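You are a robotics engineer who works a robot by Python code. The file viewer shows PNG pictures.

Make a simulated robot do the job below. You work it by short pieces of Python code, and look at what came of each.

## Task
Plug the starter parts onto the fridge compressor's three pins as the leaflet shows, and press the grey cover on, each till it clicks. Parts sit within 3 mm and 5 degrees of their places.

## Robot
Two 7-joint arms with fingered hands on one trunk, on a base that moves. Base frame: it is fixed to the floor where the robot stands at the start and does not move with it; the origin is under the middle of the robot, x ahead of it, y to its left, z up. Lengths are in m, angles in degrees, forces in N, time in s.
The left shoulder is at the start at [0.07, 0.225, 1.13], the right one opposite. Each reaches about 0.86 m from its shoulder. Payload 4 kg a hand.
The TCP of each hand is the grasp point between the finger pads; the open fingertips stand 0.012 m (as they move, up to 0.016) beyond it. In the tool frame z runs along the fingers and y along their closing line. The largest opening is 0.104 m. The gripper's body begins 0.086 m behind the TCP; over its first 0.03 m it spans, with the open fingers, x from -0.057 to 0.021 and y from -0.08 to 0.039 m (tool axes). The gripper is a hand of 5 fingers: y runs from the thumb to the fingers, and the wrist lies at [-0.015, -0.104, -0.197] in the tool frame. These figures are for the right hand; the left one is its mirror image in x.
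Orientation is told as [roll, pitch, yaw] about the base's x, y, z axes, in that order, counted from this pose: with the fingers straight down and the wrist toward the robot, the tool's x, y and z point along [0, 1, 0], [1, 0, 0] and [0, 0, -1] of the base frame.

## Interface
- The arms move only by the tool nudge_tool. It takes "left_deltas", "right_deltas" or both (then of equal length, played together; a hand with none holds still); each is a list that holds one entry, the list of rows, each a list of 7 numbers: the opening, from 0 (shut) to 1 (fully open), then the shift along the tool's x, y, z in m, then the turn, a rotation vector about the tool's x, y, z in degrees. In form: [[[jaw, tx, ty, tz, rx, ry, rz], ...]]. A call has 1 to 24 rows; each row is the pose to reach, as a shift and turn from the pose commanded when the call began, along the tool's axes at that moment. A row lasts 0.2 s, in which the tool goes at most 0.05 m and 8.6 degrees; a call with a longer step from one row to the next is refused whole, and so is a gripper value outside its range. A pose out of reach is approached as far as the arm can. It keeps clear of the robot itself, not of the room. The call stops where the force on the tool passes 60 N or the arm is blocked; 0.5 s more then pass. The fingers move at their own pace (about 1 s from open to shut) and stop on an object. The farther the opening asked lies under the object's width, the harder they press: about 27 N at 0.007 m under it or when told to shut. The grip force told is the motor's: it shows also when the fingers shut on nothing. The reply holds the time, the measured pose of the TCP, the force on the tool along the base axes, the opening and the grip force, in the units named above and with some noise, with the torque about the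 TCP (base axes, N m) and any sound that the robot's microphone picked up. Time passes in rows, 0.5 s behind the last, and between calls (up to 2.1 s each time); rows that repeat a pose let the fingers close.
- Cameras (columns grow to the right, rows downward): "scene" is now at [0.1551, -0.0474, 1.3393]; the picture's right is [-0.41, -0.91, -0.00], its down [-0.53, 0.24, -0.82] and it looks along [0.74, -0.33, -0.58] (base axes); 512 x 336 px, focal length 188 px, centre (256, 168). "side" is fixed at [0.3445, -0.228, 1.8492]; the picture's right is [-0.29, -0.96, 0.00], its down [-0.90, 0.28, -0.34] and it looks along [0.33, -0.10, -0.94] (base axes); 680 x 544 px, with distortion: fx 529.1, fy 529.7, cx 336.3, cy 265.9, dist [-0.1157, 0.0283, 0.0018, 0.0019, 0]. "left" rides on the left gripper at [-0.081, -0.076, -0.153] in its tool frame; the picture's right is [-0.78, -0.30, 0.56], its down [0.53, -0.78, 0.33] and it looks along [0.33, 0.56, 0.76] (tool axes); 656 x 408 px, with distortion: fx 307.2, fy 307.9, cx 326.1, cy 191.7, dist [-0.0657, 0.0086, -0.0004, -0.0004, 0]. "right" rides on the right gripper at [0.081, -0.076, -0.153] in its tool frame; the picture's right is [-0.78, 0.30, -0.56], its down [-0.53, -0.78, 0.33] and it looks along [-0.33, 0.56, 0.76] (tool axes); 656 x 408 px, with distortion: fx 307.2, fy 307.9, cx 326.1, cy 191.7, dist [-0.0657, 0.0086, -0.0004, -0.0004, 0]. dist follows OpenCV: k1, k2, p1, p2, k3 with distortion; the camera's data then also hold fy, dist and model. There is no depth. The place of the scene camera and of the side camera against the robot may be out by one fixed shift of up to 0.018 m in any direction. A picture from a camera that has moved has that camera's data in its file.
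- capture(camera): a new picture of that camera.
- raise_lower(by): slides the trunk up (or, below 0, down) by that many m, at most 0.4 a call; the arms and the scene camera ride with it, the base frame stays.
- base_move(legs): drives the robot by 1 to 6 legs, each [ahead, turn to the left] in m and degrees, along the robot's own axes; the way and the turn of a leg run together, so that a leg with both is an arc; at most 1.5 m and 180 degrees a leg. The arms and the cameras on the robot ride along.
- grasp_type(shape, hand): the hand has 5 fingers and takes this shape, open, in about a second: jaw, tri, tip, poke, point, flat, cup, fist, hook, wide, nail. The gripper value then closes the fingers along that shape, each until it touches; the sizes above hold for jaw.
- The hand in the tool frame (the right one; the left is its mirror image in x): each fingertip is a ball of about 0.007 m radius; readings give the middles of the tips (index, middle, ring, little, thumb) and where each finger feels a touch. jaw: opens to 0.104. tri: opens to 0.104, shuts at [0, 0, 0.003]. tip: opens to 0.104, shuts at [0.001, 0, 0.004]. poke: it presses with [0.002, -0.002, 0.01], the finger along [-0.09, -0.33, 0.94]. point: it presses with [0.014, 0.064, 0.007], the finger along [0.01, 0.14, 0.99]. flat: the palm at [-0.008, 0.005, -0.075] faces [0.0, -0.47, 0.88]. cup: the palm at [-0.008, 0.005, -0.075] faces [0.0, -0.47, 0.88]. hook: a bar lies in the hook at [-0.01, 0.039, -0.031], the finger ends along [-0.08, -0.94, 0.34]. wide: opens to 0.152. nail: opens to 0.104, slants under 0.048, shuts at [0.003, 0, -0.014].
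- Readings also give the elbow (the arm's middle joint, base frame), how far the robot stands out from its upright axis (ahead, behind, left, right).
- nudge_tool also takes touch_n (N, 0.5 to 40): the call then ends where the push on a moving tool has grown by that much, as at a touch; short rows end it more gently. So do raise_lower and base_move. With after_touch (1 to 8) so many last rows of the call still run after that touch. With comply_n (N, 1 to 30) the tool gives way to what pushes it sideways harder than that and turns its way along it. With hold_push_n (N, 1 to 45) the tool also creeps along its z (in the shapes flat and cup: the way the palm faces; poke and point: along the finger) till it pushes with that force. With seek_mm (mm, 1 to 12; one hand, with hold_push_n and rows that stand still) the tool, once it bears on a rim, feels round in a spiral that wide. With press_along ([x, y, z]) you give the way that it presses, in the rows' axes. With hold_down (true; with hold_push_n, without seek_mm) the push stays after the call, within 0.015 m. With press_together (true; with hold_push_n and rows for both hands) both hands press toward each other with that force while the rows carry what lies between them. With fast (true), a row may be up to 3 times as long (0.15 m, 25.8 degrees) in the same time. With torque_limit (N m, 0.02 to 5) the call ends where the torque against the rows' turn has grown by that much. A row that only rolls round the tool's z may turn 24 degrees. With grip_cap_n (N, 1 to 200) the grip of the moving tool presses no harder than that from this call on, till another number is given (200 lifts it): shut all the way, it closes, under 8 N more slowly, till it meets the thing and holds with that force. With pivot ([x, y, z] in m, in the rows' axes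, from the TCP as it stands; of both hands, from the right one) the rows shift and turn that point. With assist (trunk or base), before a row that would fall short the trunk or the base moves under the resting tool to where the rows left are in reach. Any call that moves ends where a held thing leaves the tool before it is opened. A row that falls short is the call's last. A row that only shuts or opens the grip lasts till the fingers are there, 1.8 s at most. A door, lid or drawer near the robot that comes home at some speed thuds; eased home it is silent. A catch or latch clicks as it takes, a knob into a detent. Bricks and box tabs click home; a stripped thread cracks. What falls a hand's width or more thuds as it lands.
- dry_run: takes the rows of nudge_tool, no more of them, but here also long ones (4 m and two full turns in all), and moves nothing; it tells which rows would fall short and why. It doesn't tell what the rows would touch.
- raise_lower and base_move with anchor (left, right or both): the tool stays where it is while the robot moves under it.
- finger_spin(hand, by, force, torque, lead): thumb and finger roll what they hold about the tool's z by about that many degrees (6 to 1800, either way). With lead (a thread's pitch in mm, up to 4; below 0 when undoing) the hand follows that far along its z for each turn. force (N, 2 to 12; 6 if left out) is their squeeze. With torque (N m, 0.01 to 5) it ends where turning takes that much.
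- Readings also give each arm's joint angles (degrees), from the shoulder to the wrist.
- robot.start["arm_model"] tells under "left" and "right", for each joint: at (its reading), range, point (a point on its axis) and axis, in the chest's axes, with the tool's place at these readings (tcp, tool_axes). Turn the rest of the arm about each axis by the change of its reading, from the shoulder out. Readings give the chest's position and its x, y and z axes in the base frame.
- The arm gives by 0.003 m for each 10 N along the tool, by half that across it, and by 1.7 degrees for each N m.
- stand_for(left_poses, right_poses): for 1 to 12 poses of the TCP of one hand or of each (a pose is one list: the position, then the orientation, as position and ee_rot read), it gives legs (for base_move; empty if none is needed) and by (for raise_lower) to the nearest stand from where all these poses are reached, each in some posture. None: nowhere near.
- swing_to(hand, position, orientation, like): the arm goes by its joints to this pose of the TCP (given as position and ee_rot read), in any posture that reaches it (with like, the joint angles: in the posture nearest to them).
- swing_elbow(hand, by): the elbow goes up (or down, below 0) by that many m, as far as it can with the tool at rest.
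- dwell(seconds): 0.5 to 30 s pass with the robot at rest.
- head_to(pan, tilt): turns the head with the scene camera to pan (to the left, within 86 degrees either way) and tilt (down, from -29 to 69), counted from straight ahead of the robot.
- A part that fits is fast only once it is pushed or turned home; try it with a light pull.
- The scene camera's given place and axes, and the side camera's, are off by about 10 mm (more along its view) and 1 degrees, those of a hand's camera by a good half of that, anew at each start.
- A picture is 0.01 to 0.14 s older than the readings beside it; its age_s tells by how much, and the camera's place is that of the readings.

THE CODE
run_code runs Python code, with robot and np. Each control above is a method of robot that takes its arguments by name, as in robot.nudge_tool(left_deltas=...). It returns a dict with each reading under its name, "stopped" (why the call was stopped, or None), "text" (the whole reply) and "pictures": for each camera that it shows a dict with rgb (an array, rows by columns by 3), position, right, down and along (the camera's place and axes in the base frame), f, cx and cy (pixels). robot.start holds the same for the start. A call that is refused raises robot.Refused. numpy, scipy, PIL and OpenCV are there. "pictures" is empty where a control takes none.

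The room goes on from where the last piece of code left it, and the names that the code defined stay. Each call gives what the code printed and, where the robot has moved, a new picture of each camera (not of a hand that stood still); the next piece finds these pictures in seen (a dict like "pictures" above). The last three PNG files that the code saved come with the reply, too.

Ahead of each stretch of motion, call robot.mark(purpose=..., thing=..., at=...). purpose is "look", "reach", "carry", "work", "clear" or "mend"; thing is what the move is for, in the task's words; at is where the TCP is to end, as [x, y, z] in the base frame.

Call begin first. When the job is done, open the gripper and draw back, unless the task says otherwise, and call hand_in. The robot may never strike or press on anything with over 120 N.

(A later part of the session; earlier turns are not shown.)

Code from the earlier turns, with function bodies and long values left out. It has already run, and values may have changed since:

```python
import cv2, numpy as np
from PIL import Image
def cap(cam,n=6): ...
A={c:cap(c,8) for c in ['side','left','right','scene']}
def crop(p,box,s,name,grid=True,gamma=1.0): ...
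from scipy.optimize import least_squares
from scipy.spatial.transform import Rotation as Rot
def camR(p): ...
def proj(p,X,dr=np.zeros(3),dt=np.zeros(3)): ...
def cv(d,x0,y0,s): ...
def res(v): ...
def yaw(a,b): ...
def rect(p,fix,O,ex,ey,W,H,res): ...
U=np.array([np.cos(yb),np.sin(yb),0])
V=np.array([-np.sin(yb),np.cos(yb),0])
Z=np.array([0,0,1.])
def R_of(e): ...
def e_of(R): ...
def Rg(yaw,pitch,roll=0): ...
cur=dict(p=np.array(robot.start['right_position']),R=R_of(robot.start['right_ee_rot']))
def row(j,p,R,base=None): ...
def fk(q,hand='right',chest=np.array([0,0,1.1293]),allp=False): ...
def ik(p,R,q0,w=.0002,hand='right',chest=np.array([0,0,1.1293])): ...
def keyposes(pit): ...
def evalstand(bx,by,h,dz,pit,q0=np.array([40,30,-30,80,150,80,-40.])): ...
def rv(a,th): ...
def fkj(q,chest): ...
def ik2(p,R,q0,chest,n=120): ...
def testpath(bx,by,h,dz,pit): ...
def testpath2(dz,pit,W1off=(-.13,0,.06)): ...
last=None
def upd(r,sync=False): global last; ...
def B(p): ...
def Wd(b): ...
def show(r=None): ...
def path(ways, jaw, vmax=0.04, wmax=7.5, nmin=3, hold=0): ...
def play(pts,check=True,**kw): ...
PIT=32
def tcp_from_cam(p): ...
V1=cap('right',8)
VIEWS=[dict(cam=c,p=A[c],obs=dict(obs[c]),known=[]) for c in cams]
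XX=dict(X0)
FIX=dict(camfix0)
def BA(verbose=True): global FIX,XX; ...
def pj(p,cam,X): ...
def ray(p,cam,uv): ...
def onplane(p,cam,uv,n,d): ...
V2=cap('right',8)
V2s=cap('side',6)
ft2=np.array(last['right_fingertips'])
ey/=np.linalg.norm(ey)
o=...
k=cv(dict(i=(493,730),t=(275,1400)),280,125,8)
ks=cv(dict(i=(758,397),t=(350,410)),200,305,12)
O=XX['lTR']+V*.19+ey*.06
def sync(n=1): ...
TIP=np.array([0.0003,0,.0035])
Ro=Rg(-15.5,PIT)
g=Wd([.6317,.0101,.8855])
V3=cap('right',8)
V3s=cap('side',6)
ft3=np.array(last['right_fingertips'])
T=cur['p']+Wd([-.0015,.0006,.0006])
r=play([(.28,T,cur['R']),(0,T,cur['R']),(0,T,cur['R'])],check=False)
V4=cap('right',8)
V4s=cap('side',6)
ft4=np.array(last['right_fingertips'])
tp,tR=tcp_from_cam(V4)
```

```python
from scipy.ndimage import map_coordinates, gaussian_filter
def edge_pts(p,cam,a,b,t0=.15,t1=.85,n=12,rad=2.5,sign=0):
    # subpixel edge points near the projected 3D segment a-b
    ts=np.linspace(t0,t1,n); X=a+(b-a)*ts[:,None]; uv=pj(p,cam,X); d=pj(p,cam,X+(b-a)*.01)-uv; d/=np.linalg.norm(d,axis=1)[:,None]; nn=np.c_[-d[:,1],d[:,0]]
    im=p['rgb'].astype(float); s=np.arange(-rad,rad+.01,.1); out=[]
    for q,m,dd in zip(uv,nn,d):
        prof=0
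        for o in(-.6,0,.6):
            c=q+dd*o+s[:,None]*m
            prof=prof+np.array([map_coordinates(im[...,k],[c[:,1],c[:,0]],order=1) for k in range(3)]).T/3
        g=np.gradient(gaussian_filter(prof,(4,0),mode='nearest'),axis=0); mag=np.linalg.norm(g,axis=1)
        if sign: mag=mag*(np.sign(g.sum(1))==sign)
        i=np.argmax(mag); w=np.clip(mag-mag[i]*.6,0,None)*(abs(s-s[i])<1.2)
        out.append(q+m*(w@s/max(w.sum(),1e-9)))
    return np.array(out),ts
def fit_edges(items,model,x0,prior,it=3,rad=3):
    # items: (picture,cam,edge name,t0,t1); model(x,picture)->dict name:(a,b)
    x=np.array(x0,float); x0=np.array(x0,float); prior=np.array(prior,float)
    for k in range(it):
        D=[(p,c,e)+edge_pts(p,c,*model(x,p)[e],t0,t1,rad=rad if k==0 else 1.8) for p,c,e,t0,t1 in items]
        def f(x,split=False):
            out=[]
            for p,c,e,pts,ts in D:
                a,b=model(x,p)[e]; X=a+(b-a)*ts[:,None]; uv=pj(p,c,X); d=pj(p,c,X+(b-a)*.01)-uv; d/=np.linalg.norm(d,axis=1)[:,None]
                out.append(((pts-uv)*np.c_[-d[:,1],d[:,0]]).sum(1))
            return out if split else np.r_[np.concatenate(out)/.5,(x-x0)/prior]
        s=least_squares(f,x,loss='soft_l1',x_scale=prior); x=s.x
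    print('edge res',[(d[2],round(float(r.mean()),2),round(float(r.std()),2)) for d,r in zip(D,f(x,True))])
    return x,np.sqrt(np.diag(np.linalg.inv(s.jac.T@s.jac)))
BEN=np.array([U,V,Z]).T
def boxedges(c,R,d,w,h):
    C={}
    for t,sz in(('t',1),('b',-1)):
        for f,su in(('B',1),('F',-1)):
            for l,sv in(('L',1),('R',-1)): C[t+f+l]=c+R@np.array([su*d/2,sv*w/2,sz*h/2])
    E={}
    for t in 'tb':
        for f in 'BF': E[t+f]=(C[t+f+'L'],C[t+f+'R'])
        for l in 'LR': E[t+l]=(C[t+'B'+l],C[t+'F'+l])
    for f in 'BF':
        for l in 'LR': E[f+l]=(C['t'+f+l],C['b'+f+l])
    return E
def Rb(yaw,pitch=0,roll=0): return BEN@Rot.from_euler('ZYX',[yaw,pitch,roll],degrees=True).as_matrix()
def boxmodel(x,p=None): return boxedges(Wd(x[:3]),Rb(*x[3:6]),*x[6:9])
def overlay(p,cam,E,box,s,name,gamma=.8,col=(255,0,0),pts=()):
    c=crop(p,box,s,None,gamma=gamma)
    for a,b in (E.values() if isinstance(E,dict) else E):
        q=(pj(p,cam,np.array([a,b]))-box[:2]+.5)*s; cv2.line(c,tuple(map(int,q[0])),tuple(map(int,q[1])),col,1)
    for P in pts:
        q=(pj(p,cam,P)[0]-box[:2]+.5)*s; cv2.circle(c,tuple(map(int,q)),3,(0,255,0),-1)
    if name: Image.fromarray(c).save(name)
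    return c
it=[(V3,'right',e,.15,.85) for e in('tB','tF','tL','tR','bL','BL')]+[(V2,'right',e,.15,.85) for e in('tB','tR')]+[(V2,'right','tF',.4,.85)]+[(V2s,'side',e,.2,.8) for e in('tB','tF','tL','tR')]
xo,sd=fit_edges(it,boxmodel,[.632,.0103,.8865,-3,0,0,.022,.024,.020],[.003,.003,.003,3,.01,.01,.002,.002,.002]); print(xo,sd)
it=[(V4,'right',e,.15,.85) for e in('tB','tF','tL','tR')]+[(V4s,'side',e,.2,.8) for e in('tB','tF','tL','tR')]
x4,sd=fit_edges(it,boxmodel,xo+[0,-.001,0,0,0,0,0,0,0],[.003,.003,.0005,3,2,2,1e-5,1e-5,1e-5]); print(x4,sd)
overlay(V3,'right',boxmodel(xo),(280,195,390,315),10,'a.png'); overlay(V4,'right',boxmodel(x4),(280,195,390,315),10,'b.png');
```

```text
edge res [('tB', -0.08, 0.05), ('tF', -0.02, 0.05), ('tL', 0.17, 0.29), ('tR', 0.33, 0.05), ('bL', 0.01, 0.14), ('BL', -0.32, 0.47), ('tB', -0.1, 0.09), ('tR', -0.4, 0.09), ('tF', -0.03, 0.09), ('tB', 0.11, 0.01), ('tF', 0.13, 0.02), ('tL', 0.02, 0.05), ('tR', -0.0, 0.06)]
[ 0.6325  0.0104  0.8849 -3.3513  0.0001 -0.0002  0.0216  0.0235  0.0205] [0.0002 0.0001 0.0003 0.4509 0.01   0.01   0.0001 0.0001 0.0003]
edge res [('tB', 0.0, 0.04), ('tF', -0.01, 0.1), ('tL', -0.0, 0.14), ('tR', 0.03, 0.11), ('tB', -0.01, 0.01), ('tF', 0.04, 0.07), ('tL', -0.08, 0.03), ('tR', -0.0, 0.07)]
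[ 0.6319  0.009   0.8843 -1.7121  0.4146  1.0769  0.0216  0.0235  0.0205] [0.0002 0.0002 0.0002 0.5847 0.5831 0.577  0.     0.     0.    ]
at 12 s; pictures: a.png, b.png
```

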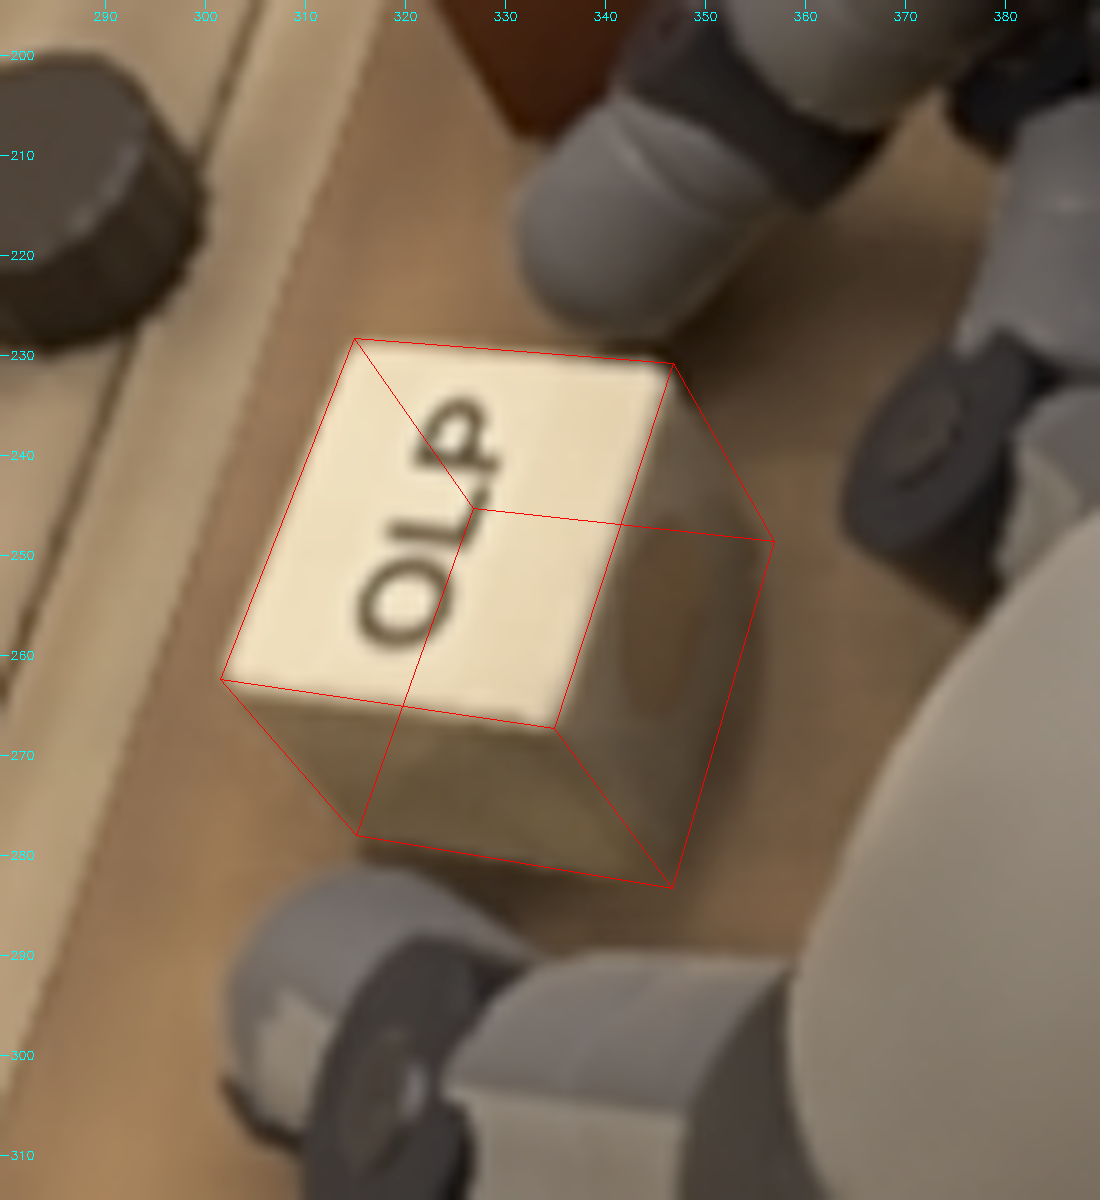

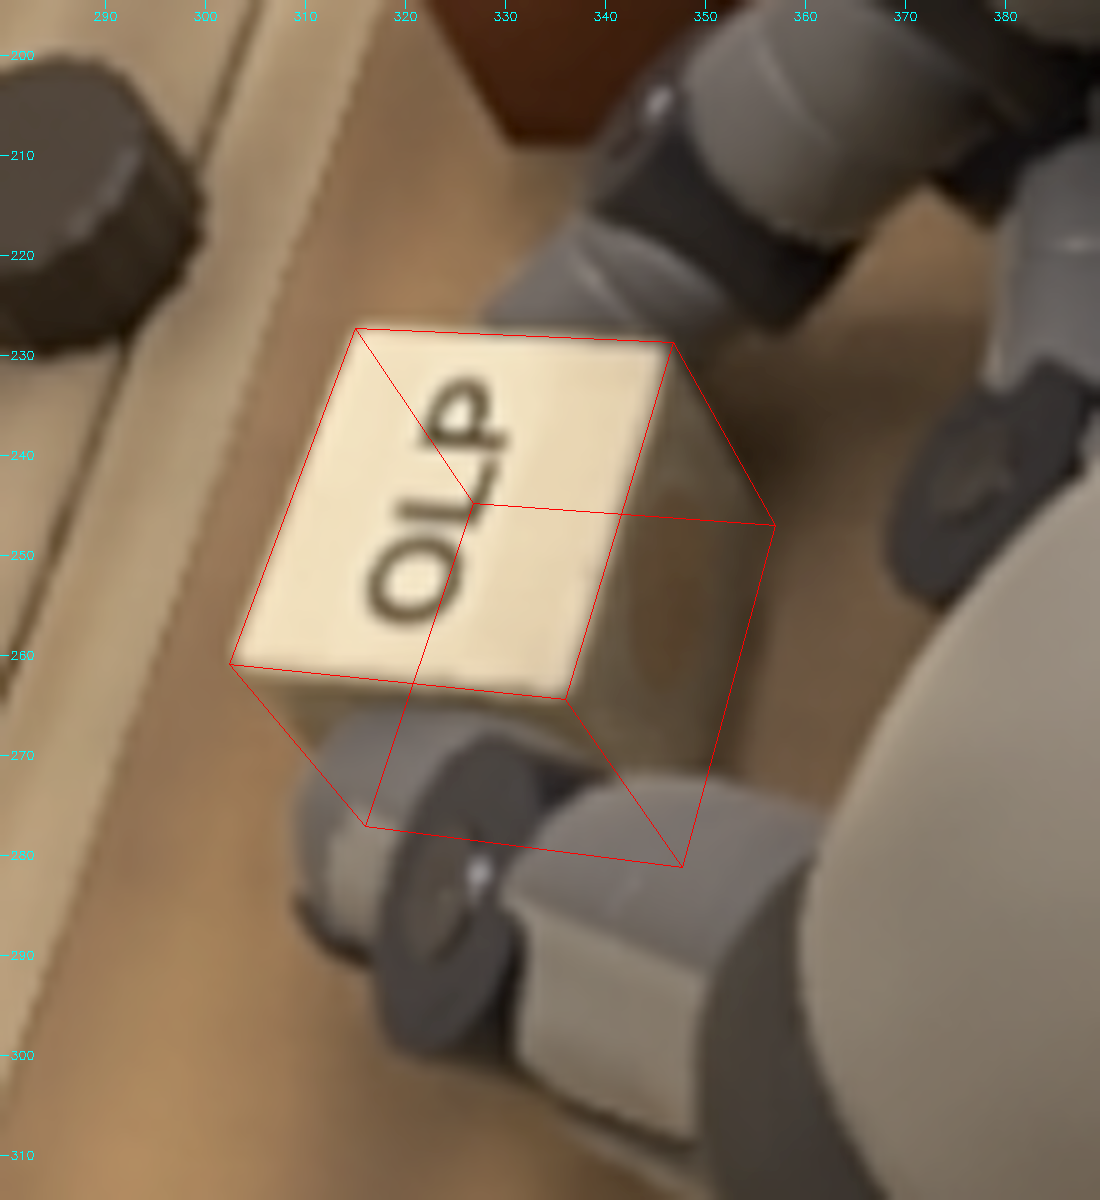

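```python
def held_from(x,p):
    tp,tR=tcp_from_cam(p); return dict(t=tR.T@(Wd(x[:3])-tp),R=tR.T@Rb(*x[3:6]),dims=np.array(x[6:9]))
def tcp_for(H,c,Ro=None):
    Ro=Rb(0) if Ro is None else Ro
    tR=Ro@H['R'].T; return Wd(c)-tR@H['t'],tR
def obj_now(H,p):
    tp,tR=tcp_from_cam(p); return np.r_[B(tp+tR@H['t']),Rot.from_matrix(BEN.T@tR@H['R']).as_euler('ZYX',degrees=True),H['dims']]
x4l=x4.copy(); x4l[4:6]*=.5
H=held_from(x4l,V4); print(H)
sync()
T,R=tcp_for(H,[.726,-.3619,.9952])
robot.mark(purpose='carry',thing='OLP (overload protector)',at=list(map(float,tcp_for(H,[.752,-.3619,.9952])[0])))
ways=[(cur['p']+Wd([.002,-.002,.025]),cur['R']),(Wd([.645,-.09,.985]),R),(Wd([.68,-.28,1.0]),R),(Wd([.705,-.355,.998]),R),(T,R)]
pts=path(ways,0,vmax=.033,hold=1); print(len(pts))
r=play(pts)
V5=cap('right',8); V5s=cap('side',8); ft5=np.array(last['right_fingertips']); print(last['right_touch'])
x=obj_now(H,V5); print(x)
overlay(V5,'right',boxmodel(x),(220,170,390,330),8,'a.png',pts=[XX[k] for k in('pinT','pinL','pinR','TL','TR','BL')])
overlay(V5s,'side',boxmodel(x),(415,195,495,275),14,'b.png',pts=[XX[k] for k in('pinT','pinL','pinR','TL','TR','BL')]);
```

```text
{'t': array([-0.0007,  0.0003,  0.0026]), 'R': array([[ 0.5247, -0.004 ,  0.8513],
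       [-0.0237, -0.9997,  0.0099],
       [ 0.851 , -0.0253, -0.5246]]), 'dims': array([0.0216, 0.0235, 0.0205])}
16
t 15.8 stopped None | uvz [ 0.7241 -0.3608  0.9982] rot [58.5, -0.6, -103.8] | cmd [ 0.7242 -0.3615  0.9972] | F uvz [-0.2  0.1 -0.6] T [0.01, 0.0, 0.0] open 0.0169 grip 26.8 q [23.7, 32.4, -5.3, 97.4, -20.7, -80.8, 124.2]
   extra {'right_touch': [[0.0005, 0.0115, 0.0039], None, None, None, [-0.0004, -0.0119, 0.0031]], "right joints allow a turn about the tool's z of": [220.0, -110.0]}
[[0.0005, 0.0115, 0.0039], None, None, None, [-0.0004, -0.0119, 0.0031]]
[ 0.7262 -0.3606  0.9955  0.0318 -0.1689 -0.0064  0.0216  0.0235  0.0205]
at 16 s; pictures: scene, right, side, a.png, b.png
```

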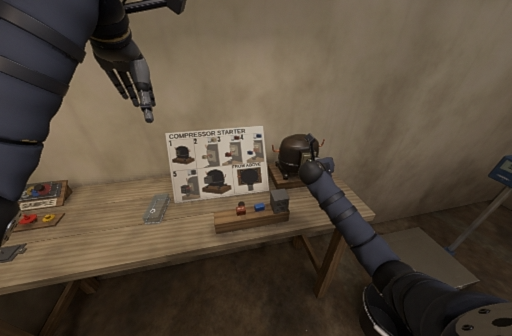

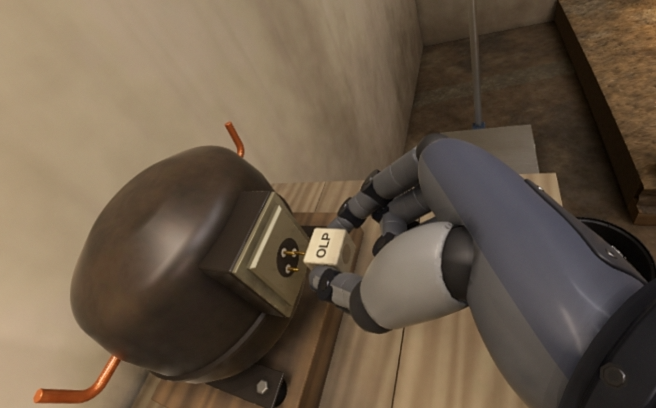

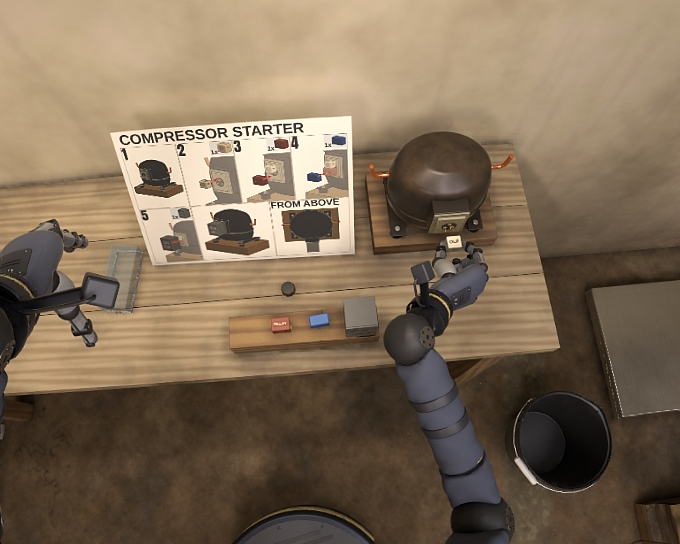

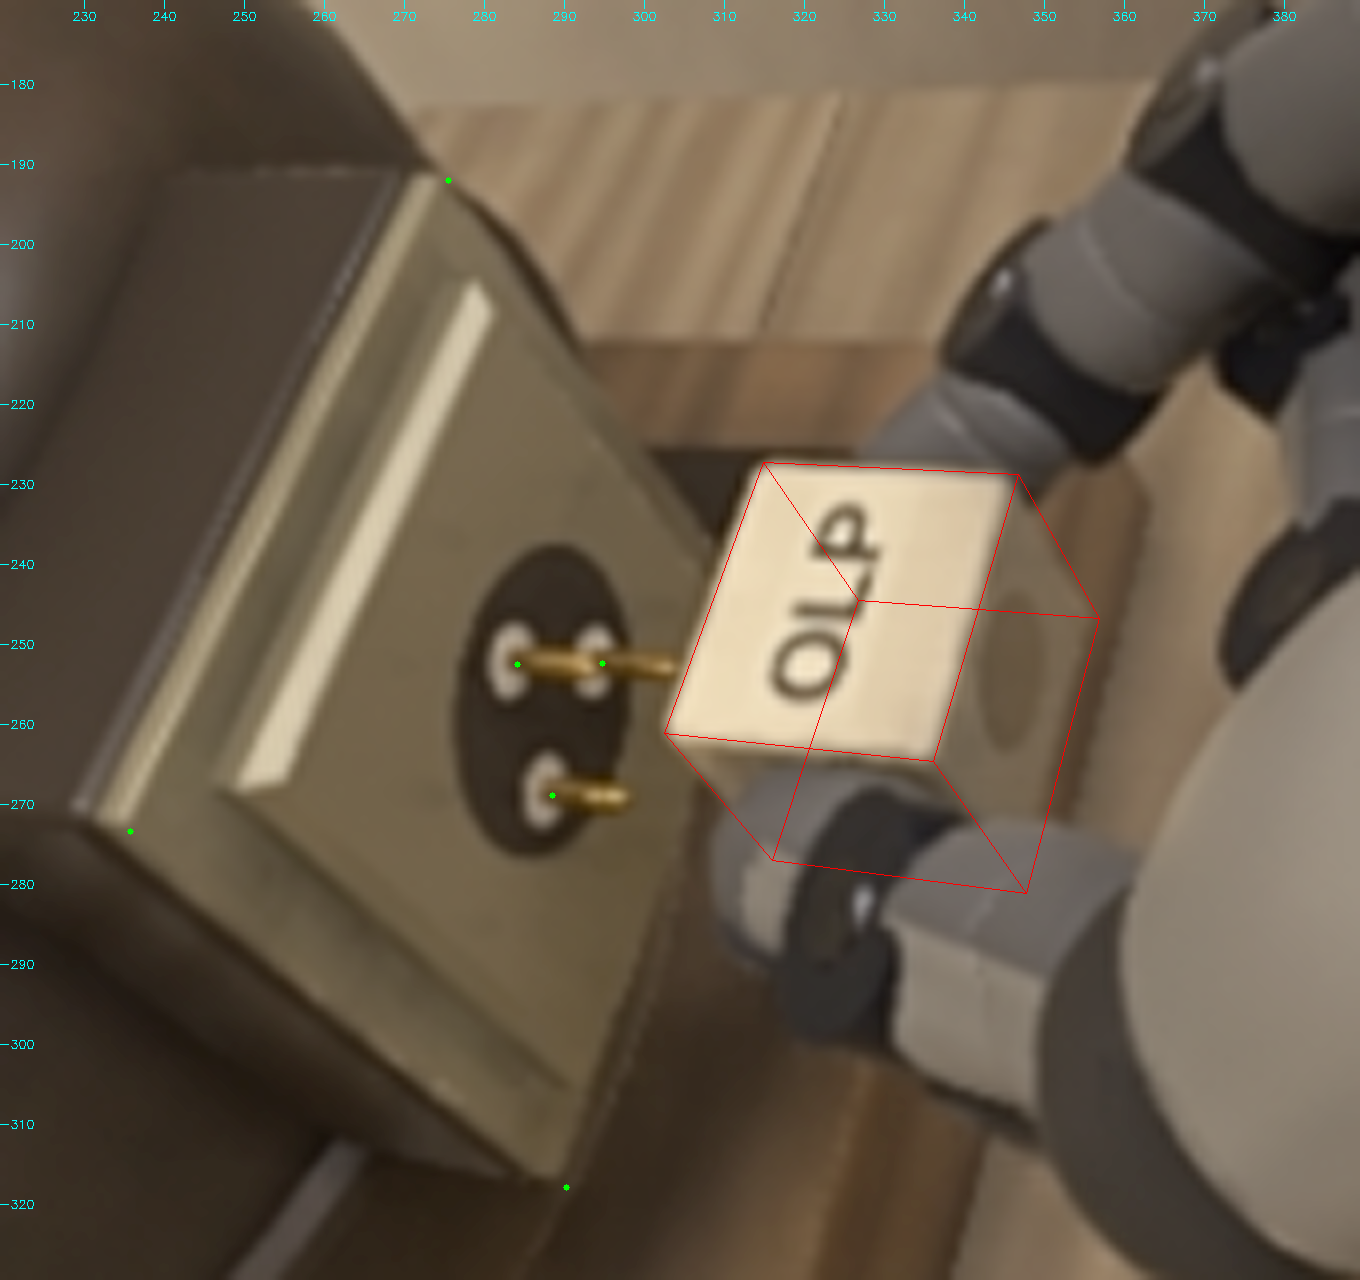

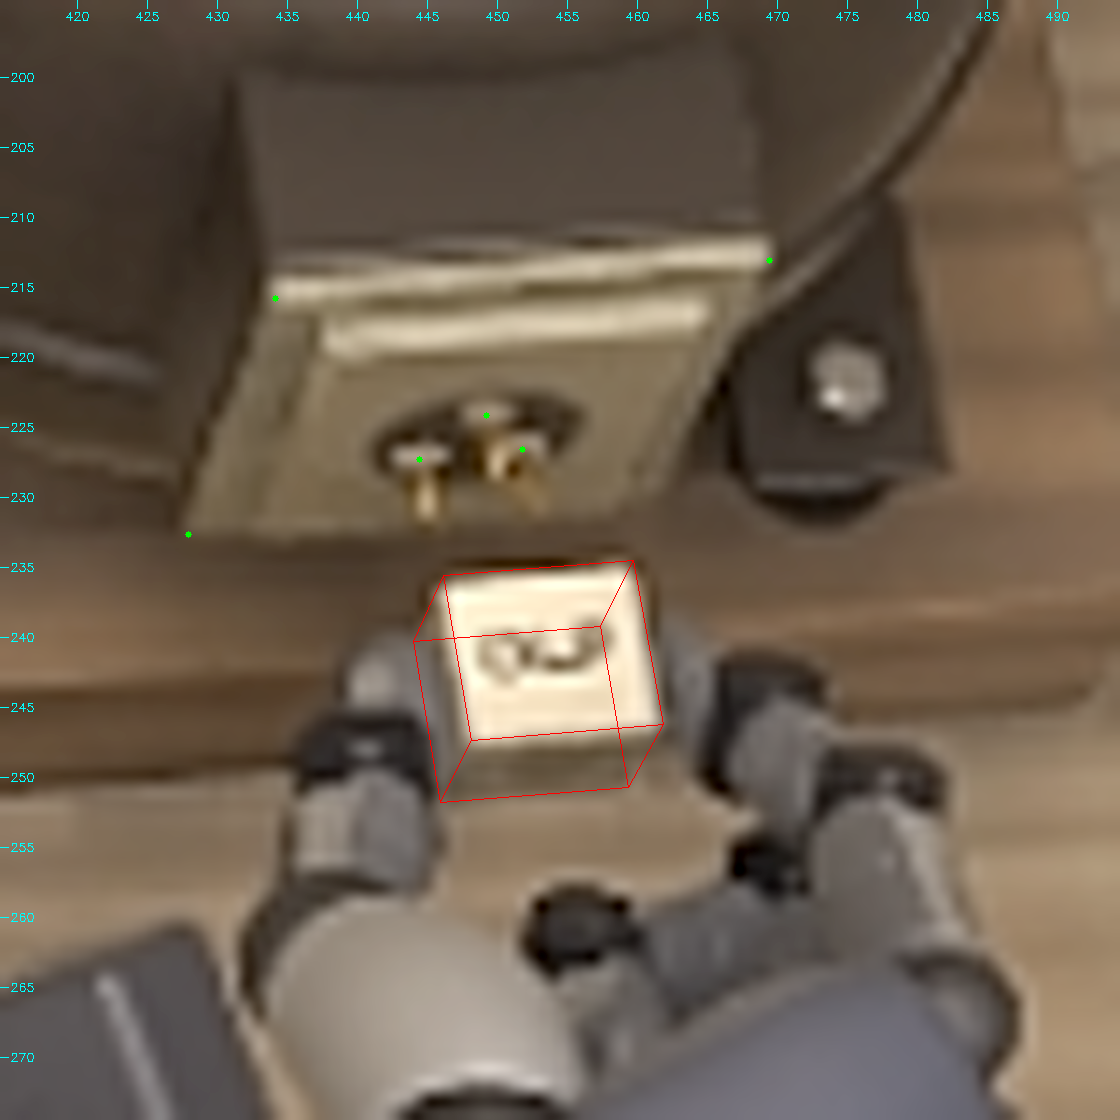

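```python
def platemodel(x,p=None):
    c=Wd(x[:3]); R=Rb(x[3]); W_,H_,th,bw,bh,bd,rd,dd,dz,dv=x[4:14]
    E={'p'+k:v for k,v in boxedges(c+R[:,0]*th/2,R,th,W_,H_).items()}
    E.update({'q'+k:v for k,v in boxedges(c-R[:,0]*bd/2,R,bd,bw,bh).items()})
    for i in range(12):
        a=i*np.pi/6; n=R[:,1]*np.cos(a)+Z*np.sin(a); t=-R[:,1]*np.sin(a)+Z*np.cos(a)
        m=c-R[:,0]*(bd+dd)+n*rd+Z*dz+R[:,1]*dv; E['d%d'%i]=(m-t*.001,m+t*.001)
    return E
it=[]
for p in (V5,V1):
    it+=[(p,'right',e,.1,.9) for e in('ptF','ptB','pFL','qtF','qtB')]+[(p,'right','pFR',.05,.4)]+[(p,'right','d%d'%i,.2,.8) for i in (0,1,2,3,4,5,6,7,10,11)]
it+=[(V1,'right','pbF',.1,.5)]
it+=[(A['right'],'right',e,.1,.9) for e in('pFL','pbF','qtF','qtB')]
it+=[(V5s,'side',e,.15,.85) for e in('pFL','pFR','qtF','qtB','ptF')]
xp0=[.7715,-.3622,.9805,0,.062,.072,.002,.048,.056,.006,.013,.0003,0,0]
xp,sd=fit_edges(it,platemodel,xp0,[.003,.003,.003,1,.002,.002,.001,.003,.003,.002,.002,.0003,.0005,.0003],rad=2); print(xp,'\n',sd)
overlay(V5,'right',platemodel(xp),(220,170,390,330),8,'a.png')
overlay(V5s,'side',platemodel(xp),(415,195,495,275),14,'b.png')
crop(V5,(270,232,315,282),24,'c.png');
it=[(V5,'right',e,.15,.85) for e in('tB','tF','tL','tR')]+[(V5s,'side',e,.2,.8) for e in('tB','tF','tL','tR')]
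x5,sd=fit_edges(it,boxmodel,obj_now(H,V5),[.003,.003,.003,2,1,1,1e-5,1e-5,1e-5]); print(x5,sd)
```

```text
edge res [('ptF', -0.24, 0.08), ('ptB', -0.1, 0.11), ('pFL', 0.1, 0.09), ('qtF', -0.34, 0.07), ('qtB', 0.2, 0.07), ('pFR', -0.21, 0.84), ('d0', -0.14, 0.02), ('d1', -0.19, 0.02), ('d2', -0.15, 0.07), ('d3', -0.11, 0.04), ('d4', 0.03, 0.01), ('d5', -0.01, 0.01), ('d6', -0.01, 0.03), ('d7', -0.07, 0.05), ('d10', 0.02, 0.03), ('d11', 0.08, 0.01), ('ptF', 0.34, 0.04), ('ptB', 0.12, 0.05), ('pFL', -0.15, 0.09), ('qtF', 0.04, 0.05), ('qtB', -0.05, 0.04), ('pFR', 0.08, 0.06), ('d0', 0.14, 0.01), ('d1', 0.28, 0.01), ('d2', 0.24, 0.02), ('d3', 0.15, 0.01), ('d4', 0.08, 0.01), ('d5', -0.2, 0.01), ('d6', -0.12, 0.01), ('d7', 1.13, 0.65), ('d10', -0.16, 0.01), ('d11', -0.02, 0.01), ('pbF', 0.01, 0.1), ('pFL', 0.12, 0.11), ('pbF', -0.05, 0.13), ('qtF', 0.31, 0.05), ('qtB', -0.49, 0.05), ('pFL', -0.04, 0.12), ('pFR', -0.09, 0.31), ('qtF', 0.77, 0.11), ('qtB', 0.35, 0.85), ('ptF', -0.17, 0.73)]
[ 0.7728 -0.363   0.9788  0.4019  0.0636  0.0718  0.0033  0.048   0.0547  0.0043  0.0139  0.     -0.0003 -0.0008] 
 [0.0003 0.0002 0.0003 0.1815 0.0002 0.0002 0.0002 0.003  0.0003 0.0002 0.     0.0003 0.0004 0.0002]
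edge res [('tB', -0.02, 0.13), ('tF', -0.22, 0.13), ('tL', -0.04, 0.11), ('tR', 0.11, 0.18), ('tB', 0.4, 0.12), ('tF', 0.35, 0.06), ('tL', -0.05, 0.09), ('tR', -0.08, 0.1)]
[ 0.7253 -0.3596  0.9972  0.6818  1.0143  0.5194  0.0216  0.0235  0.0205] [0.0004 0.0003 0.0005 0.5967 0.6418 0.5691 0.     0.     0.    ]
at 16 s; pictures: a.png, b.png, c.png
```

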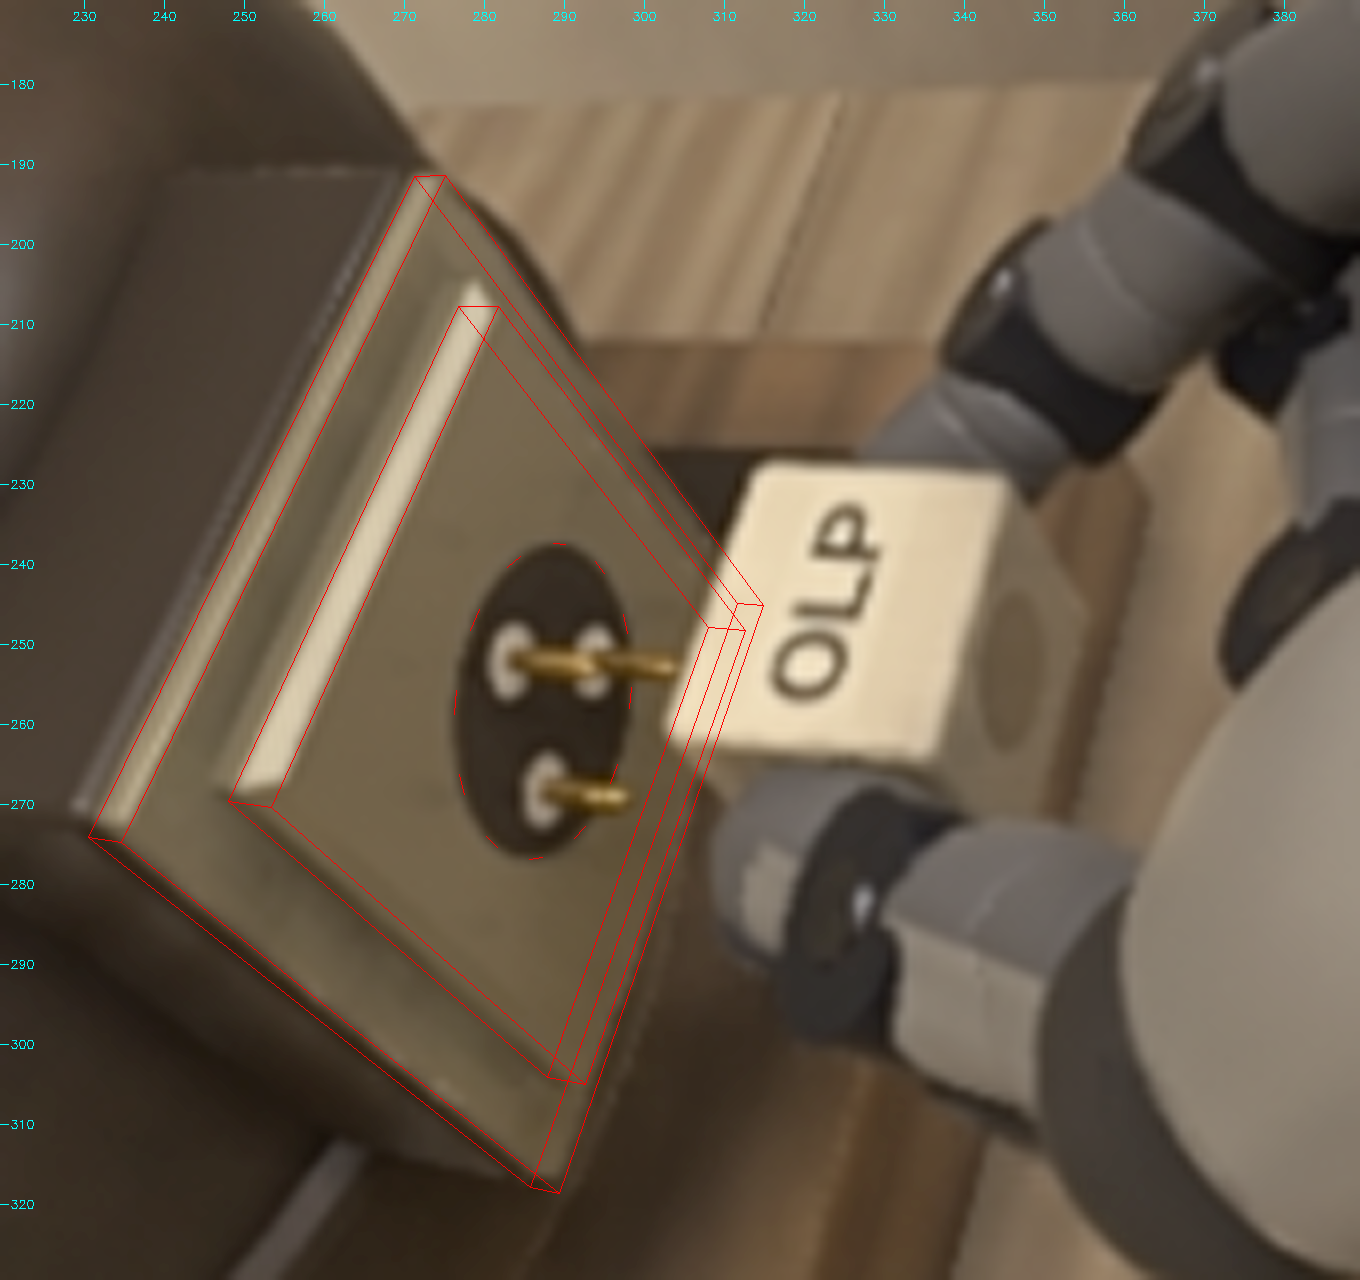

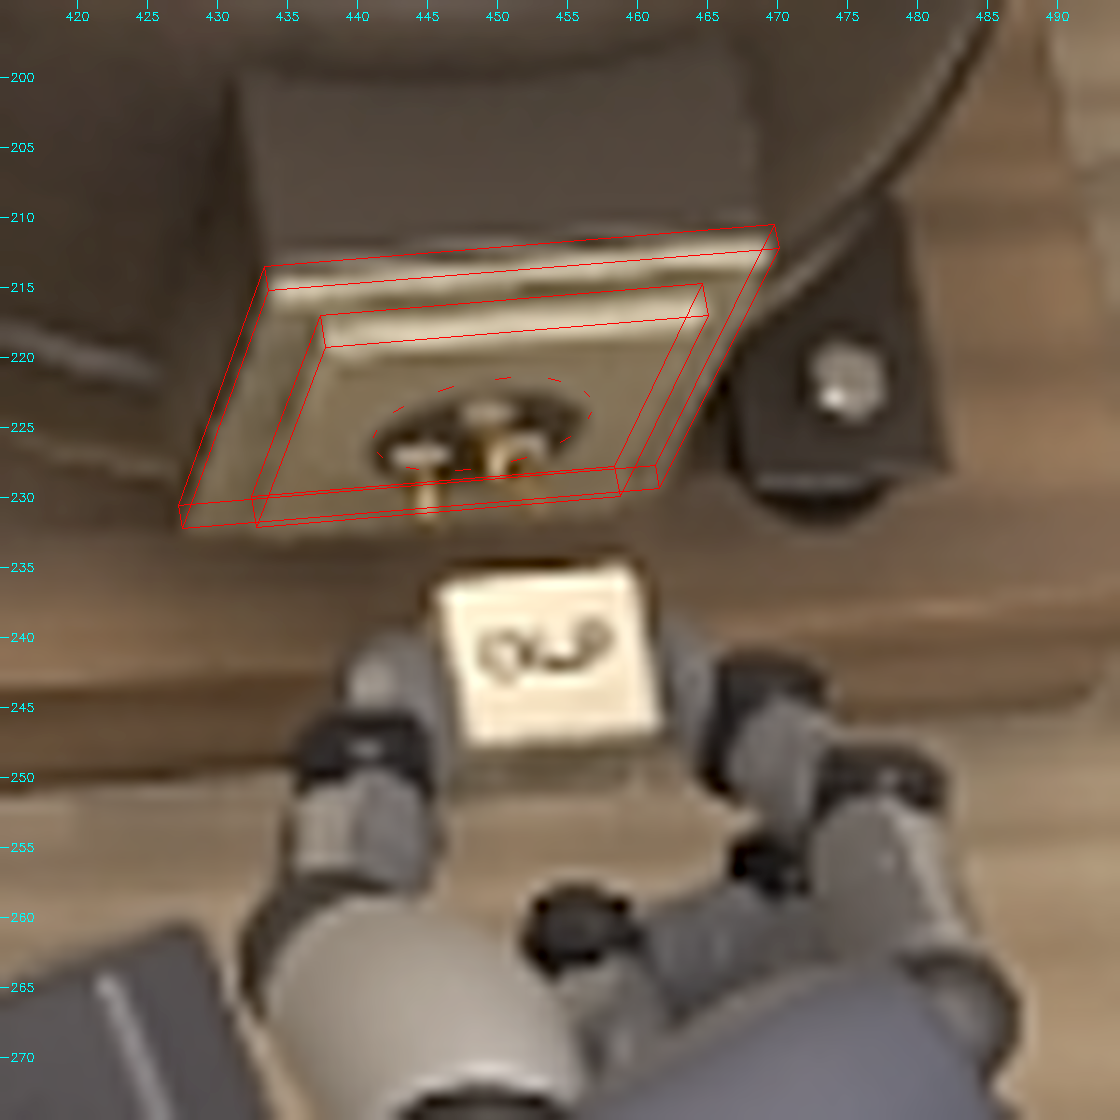

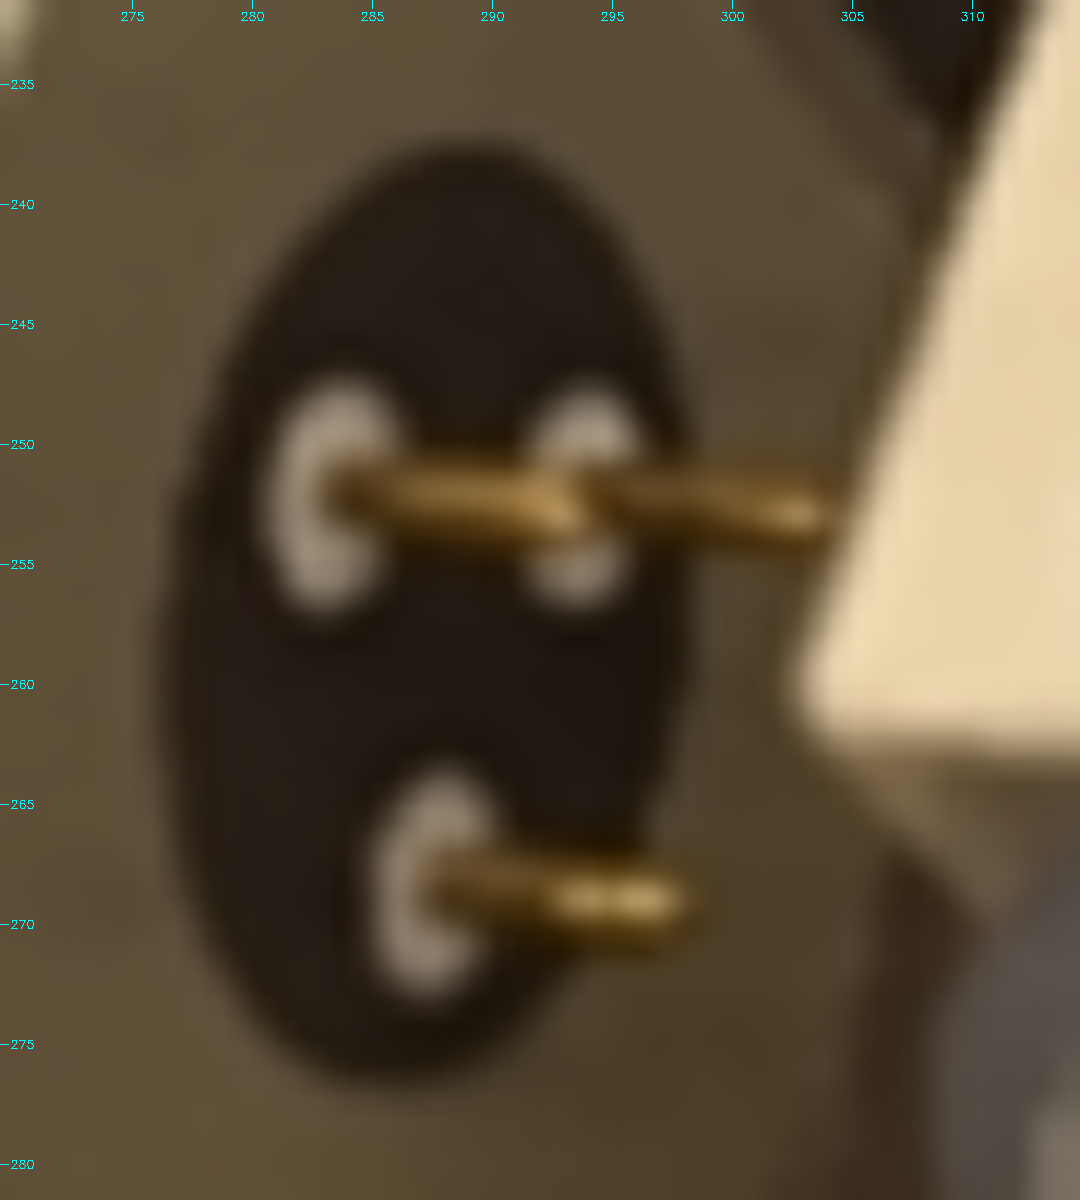

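```python
def diskmodel(x,p=None):
    c=Wd(x[:3]); E={}
    for i in range(24):
        a=i*np.pi/12; n=V*np.cos(a)+Z*np.sin(a); t=-V*np.sin(a)+Z*np.cos(a); m=c+n*x[3]; E['d%d'%i]=(m-t*.0006,m+t*.0006)
    return E
# per-view disc centres by half-level contour
def disc_center(p,cam,c0,r=.0135):
    im=p['rgb'].astype(float).mean(2); c=Wd(c0); out=[]
    for k in range(3):
        P=[]
        for a in np.arange(0,360,7.5):
            n=V*np.cos(np.radians(a))+Z*np.sin(np.radians(a)); e=pj(p,cam,c+n*r)[0]; t=pj(p,cam,c+n*r+np.cross(U,n)*1e-4)[0]-e; t/=np.linalg.norm(t); m=np.array([-t[1],t[0]])
            if m@(e-pj(p,cam,c)[0])<0: m=-m
            s=np.arange(-1.6,1.61,.05); q=e+s[:,None]*m; f=map_coordinates(im,[q[:,1],q[:,0]],order=3)
            g=np.gradient(f); i=np.argmax(g); w=np.clip(g-g[i]*.5,0,None)
            P.append((a,e+m*(w@s/w.sum()),f[0],f[-1],m))
        lo=np.percentile([q[2] for q in P],30); hi=np.median([q[3] for q in P])
        P=[q for q in P if q[2]<lo+.25*(hi-lo) and abs(q[3]-hi)<.3*(hi-lo)]
        def f(x): return [ (q[1]-pj(p,cam,c+(V*np.cos(np.radians(q[0]))+Z*np.sin(np.radians(q[0])))*(r+x[2]*.001))[0]-x[:2])@q[4] for q in P]
        s=least_squares(f,[0,0,0],loss='soft_l1',f_scale=.15)
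        uv=pj(p,cam,c)[0]+s.x[:2]; C,d=ray(p,cam,uv); c=C+d*((c-C)@d); r+=s.x[2]*.001
    return uv,r,len(P),np.std(s.fun)
c0=B((XX['pinT']+XX['pinL']+XX['pinR'])/3)+[.0005,0,0]
DC={}
for nm,p,cam in [('V5',V5,'right'),('V1',V1,'right'),('Ar',A['right'],'right'),('V5s',V5s,'side'),('As',A['side'],'side'),('sc',A['scene'],'scene')]:
    DC[nm]=disc_center(p,cam,c0); print(nm,DC[nm],pj(p,cam,Wd(c0)))
VIEWS[0]['obs']['disc']=DC['As'][0]; VIEWS[2]['obs'].get('x'); 
for w in VIEWS:
    if w['p'] is A['right']: w['obs']['disc']=DC['Ar'][0]
    if w['p'] is V1: w['obs']['disc']=DC['V1'][0]
o=cv(dict(pinT=(335,497),pinR=(582,498),pinL=(437,885)),270,232,24); o['disc']=DC['V5'][0]
VIEWS.append(dict(cam='right',p=V5,obs=o,known=[]))
crop(V5,(25,110,300,408),5,'a.png',gamma=.8)
def tri(L):
    Am=np.zeros((3,3)); b=np.zeros(3)
    for p,cam,uv in L:
        C,d=ray(p,cam,uv); w=(p['f']/np.linalg.norm(C-Wd(c0)))**2; Pm=(np.eye(3)-np.outer(d,d))*w; Am+=Pm; b+=Pm@C
    return B(np.linalg.solve(Am,b))
g=lambda *n:[({'V5':V5,'V1':V1,'Ar':A['right'],'V5s':V5s,'As':A['side'],'sc':A['scene']}[k],{'V5s':'side','As':'side','sc':'scene'}.get(k,'right'),DC[k][0]) for k in n]
for n in [('V5','V1'),('V5','Ar'),('V5','V5s'),('V1','Ar'),('V5','V1','Ar'),('V5','V1','Ar','V5s')]: print(n,tri(g(*n)))
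```

```text
V5 (array([287.9121, 257.033 ]), np.float64(0.01364318148799447), 42, np.float64(0.0933596199708835)) [[288.713 257.883]]
V1 (array([251.3573, 228.505 ]), np.float64(0.013696300203002144), 42, np.float64(0.10691892401060818)) [[251.1071 228.874 ]]
Ar (array([325.0717, 130.0495]), np.float64(0.013536099345604508), 27, np.float64(0.08206014870064242)) [[324.7871 129.6173]]
V5s (array([448.731 , 225.7196]), np.float64(0.013201459878706747), 21, np.float64(0.14145607197626817)) [[448.4551 225.7911]]
As (array([448.7348, 225.7546]), np.float64(0.013241087791128406), 22, np.float64(0.12589388478825347)) [[448.4551 225.7911]]
sc (array([311.1947, 143.6879]), np.float64(0.013792818305534908), 17, np.float64(0.09704712173966552)) [[311.1391 143.5898]]
('V5', 'V1') [ 0.7693 -0.3644  0.9774]
('V5', 'Ar') [ 0.7674 -0.3631  0.9798]
('V5', 'V5s') [ 0.765  -0.3617  0.983 ]
('V1', 'Ar') [ 0.7663 -0.3628  0.9803]
('V5', 'V1', 'Ar') [ 0.7676 -0.3634  0.9793]
('V5', 'V1', 'Ar', 'V5s') [ 0.7667 -0.3629  0.9803]
at 16 s; pictures: a.png
```

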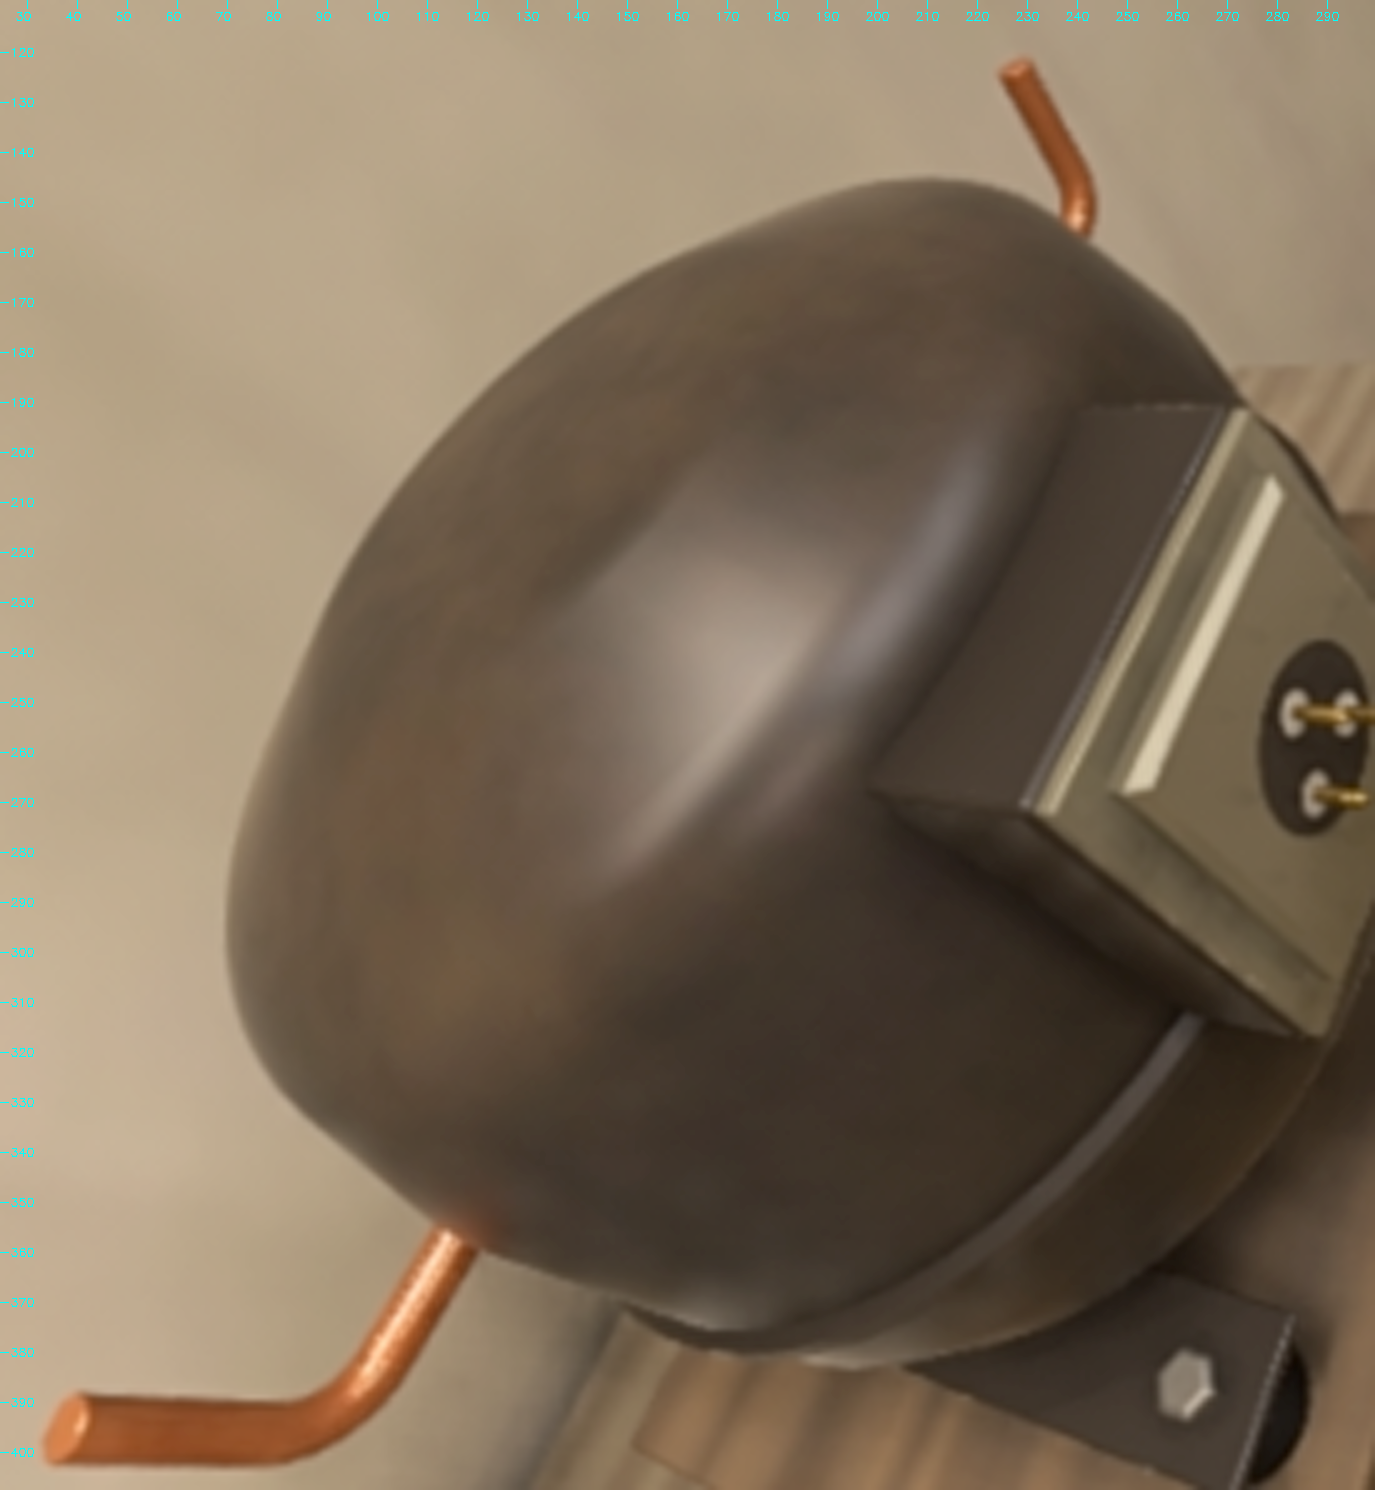

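```python
robot.mark(purpose='carry',thing='OLP (overload protector)',at=list(map(float,cur['p']+Wd([.029,-.0023,-.0004]))))
r=play(path([(cur['p']+Wd([.014,-.0023,-.0004]),cur['R'])],0,vmax=.008,hold=1))
V6=cap('right',8); V6s=cap('side',8); print(last['right_touch'])
x=obj_now(H,V6); print('pred',x)
it=[(V6,'right',e,.15,.85) for e in('tB','tF','tL','tR')]+[(V6s,'side',e,.2,.8) for e in('tB','tF','tL','tR')]
x6,sd=fit_edges(it,boxmodel,x,[.003,.003,.003,2,1,1,1e-5,1e-5,1e-5]); print(x6,sd)
print(disc_center(V6,'right',[.7662,-.3624,.9814]),pj(V6,'right',Wd([.7662,-.3624,.9814])),pj(V5,'right',Wd([.7662,-.3624,.9814])),DC['V5'][0])
overlay(V6,'right',boxmodel(x),(250,200,370,310),10,'a.png',pts=[XX[k] for k in('pinT','pinL','pinR')])
overlay(V6s,'side',boxmodel(x),(425,205,480,260),20,'b.png',pts=[XX[k] for k in('pinT','pinL','pinR')]);
```

```text
t 16.7 stopped None | uvz [ 0.7378 -0.3642  0.9975] rot [58.5, -0.6, -103.8] | cmd [ 0.7382 -0.3638  0.9968] | F uvz [-0.4 -0.2  0.2] T [-0.01, -0.05, 0.01] open 0.0169 grip 27.3 q [26.0, 31.9, -5.8, 93.7, -21.0, -78.9, 124.1]
   extra {'right_touch': [[0.0005, 0.012, 0.0037], None, None, None, [-0.0005, -0.0118, 0.0028]], "right joints allow a turn about the tool's z of": [210.0, -110.0]}
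[[0.0005, 0.012, 0.0037], None, None, None, [-0.0005, -0.0118, 0.0028]]
pred [ 0.7397 -0.3635  0.9954  0.077  -0.147   0.0441  0.0216  0.0235  0.0205]
edge res [('tB', 0.05, 0.15), ('tF', -0.17, 0.19), ('tL', -0.13, 0.1), ('tR', 0.09, 0.2), ('tB', 0.23, 0.14), ('tF', 0.11, 0.08), ('tL', 0.08, 0.11), ('tR', 0.1, 0.11)]
[ 0.7377 -0.3613  0.9987  0.9474  1.8791  1.7928  0.0216  0.0235  0.0205] [0.0004 0.0004 0.0006 0.6009 0.6307 0.6082 0.     0.     0.    ]
code22:17: RuntimeWarning: invalid value encountered in scalar divide
  P.append((a,e+m*(w@s/w.sum()),f[0],f[-1],m))
(array([303.817 , 261.2918]), np.float64(0.013785336400949269), 29, np.float64(0.16403303755929902)) [[302.9181 262.3549]] [[288.0308 257.0531]] [287.9121 257.033 ]
at 17 s; pictures: scene, right, side, a.png, b.png
```

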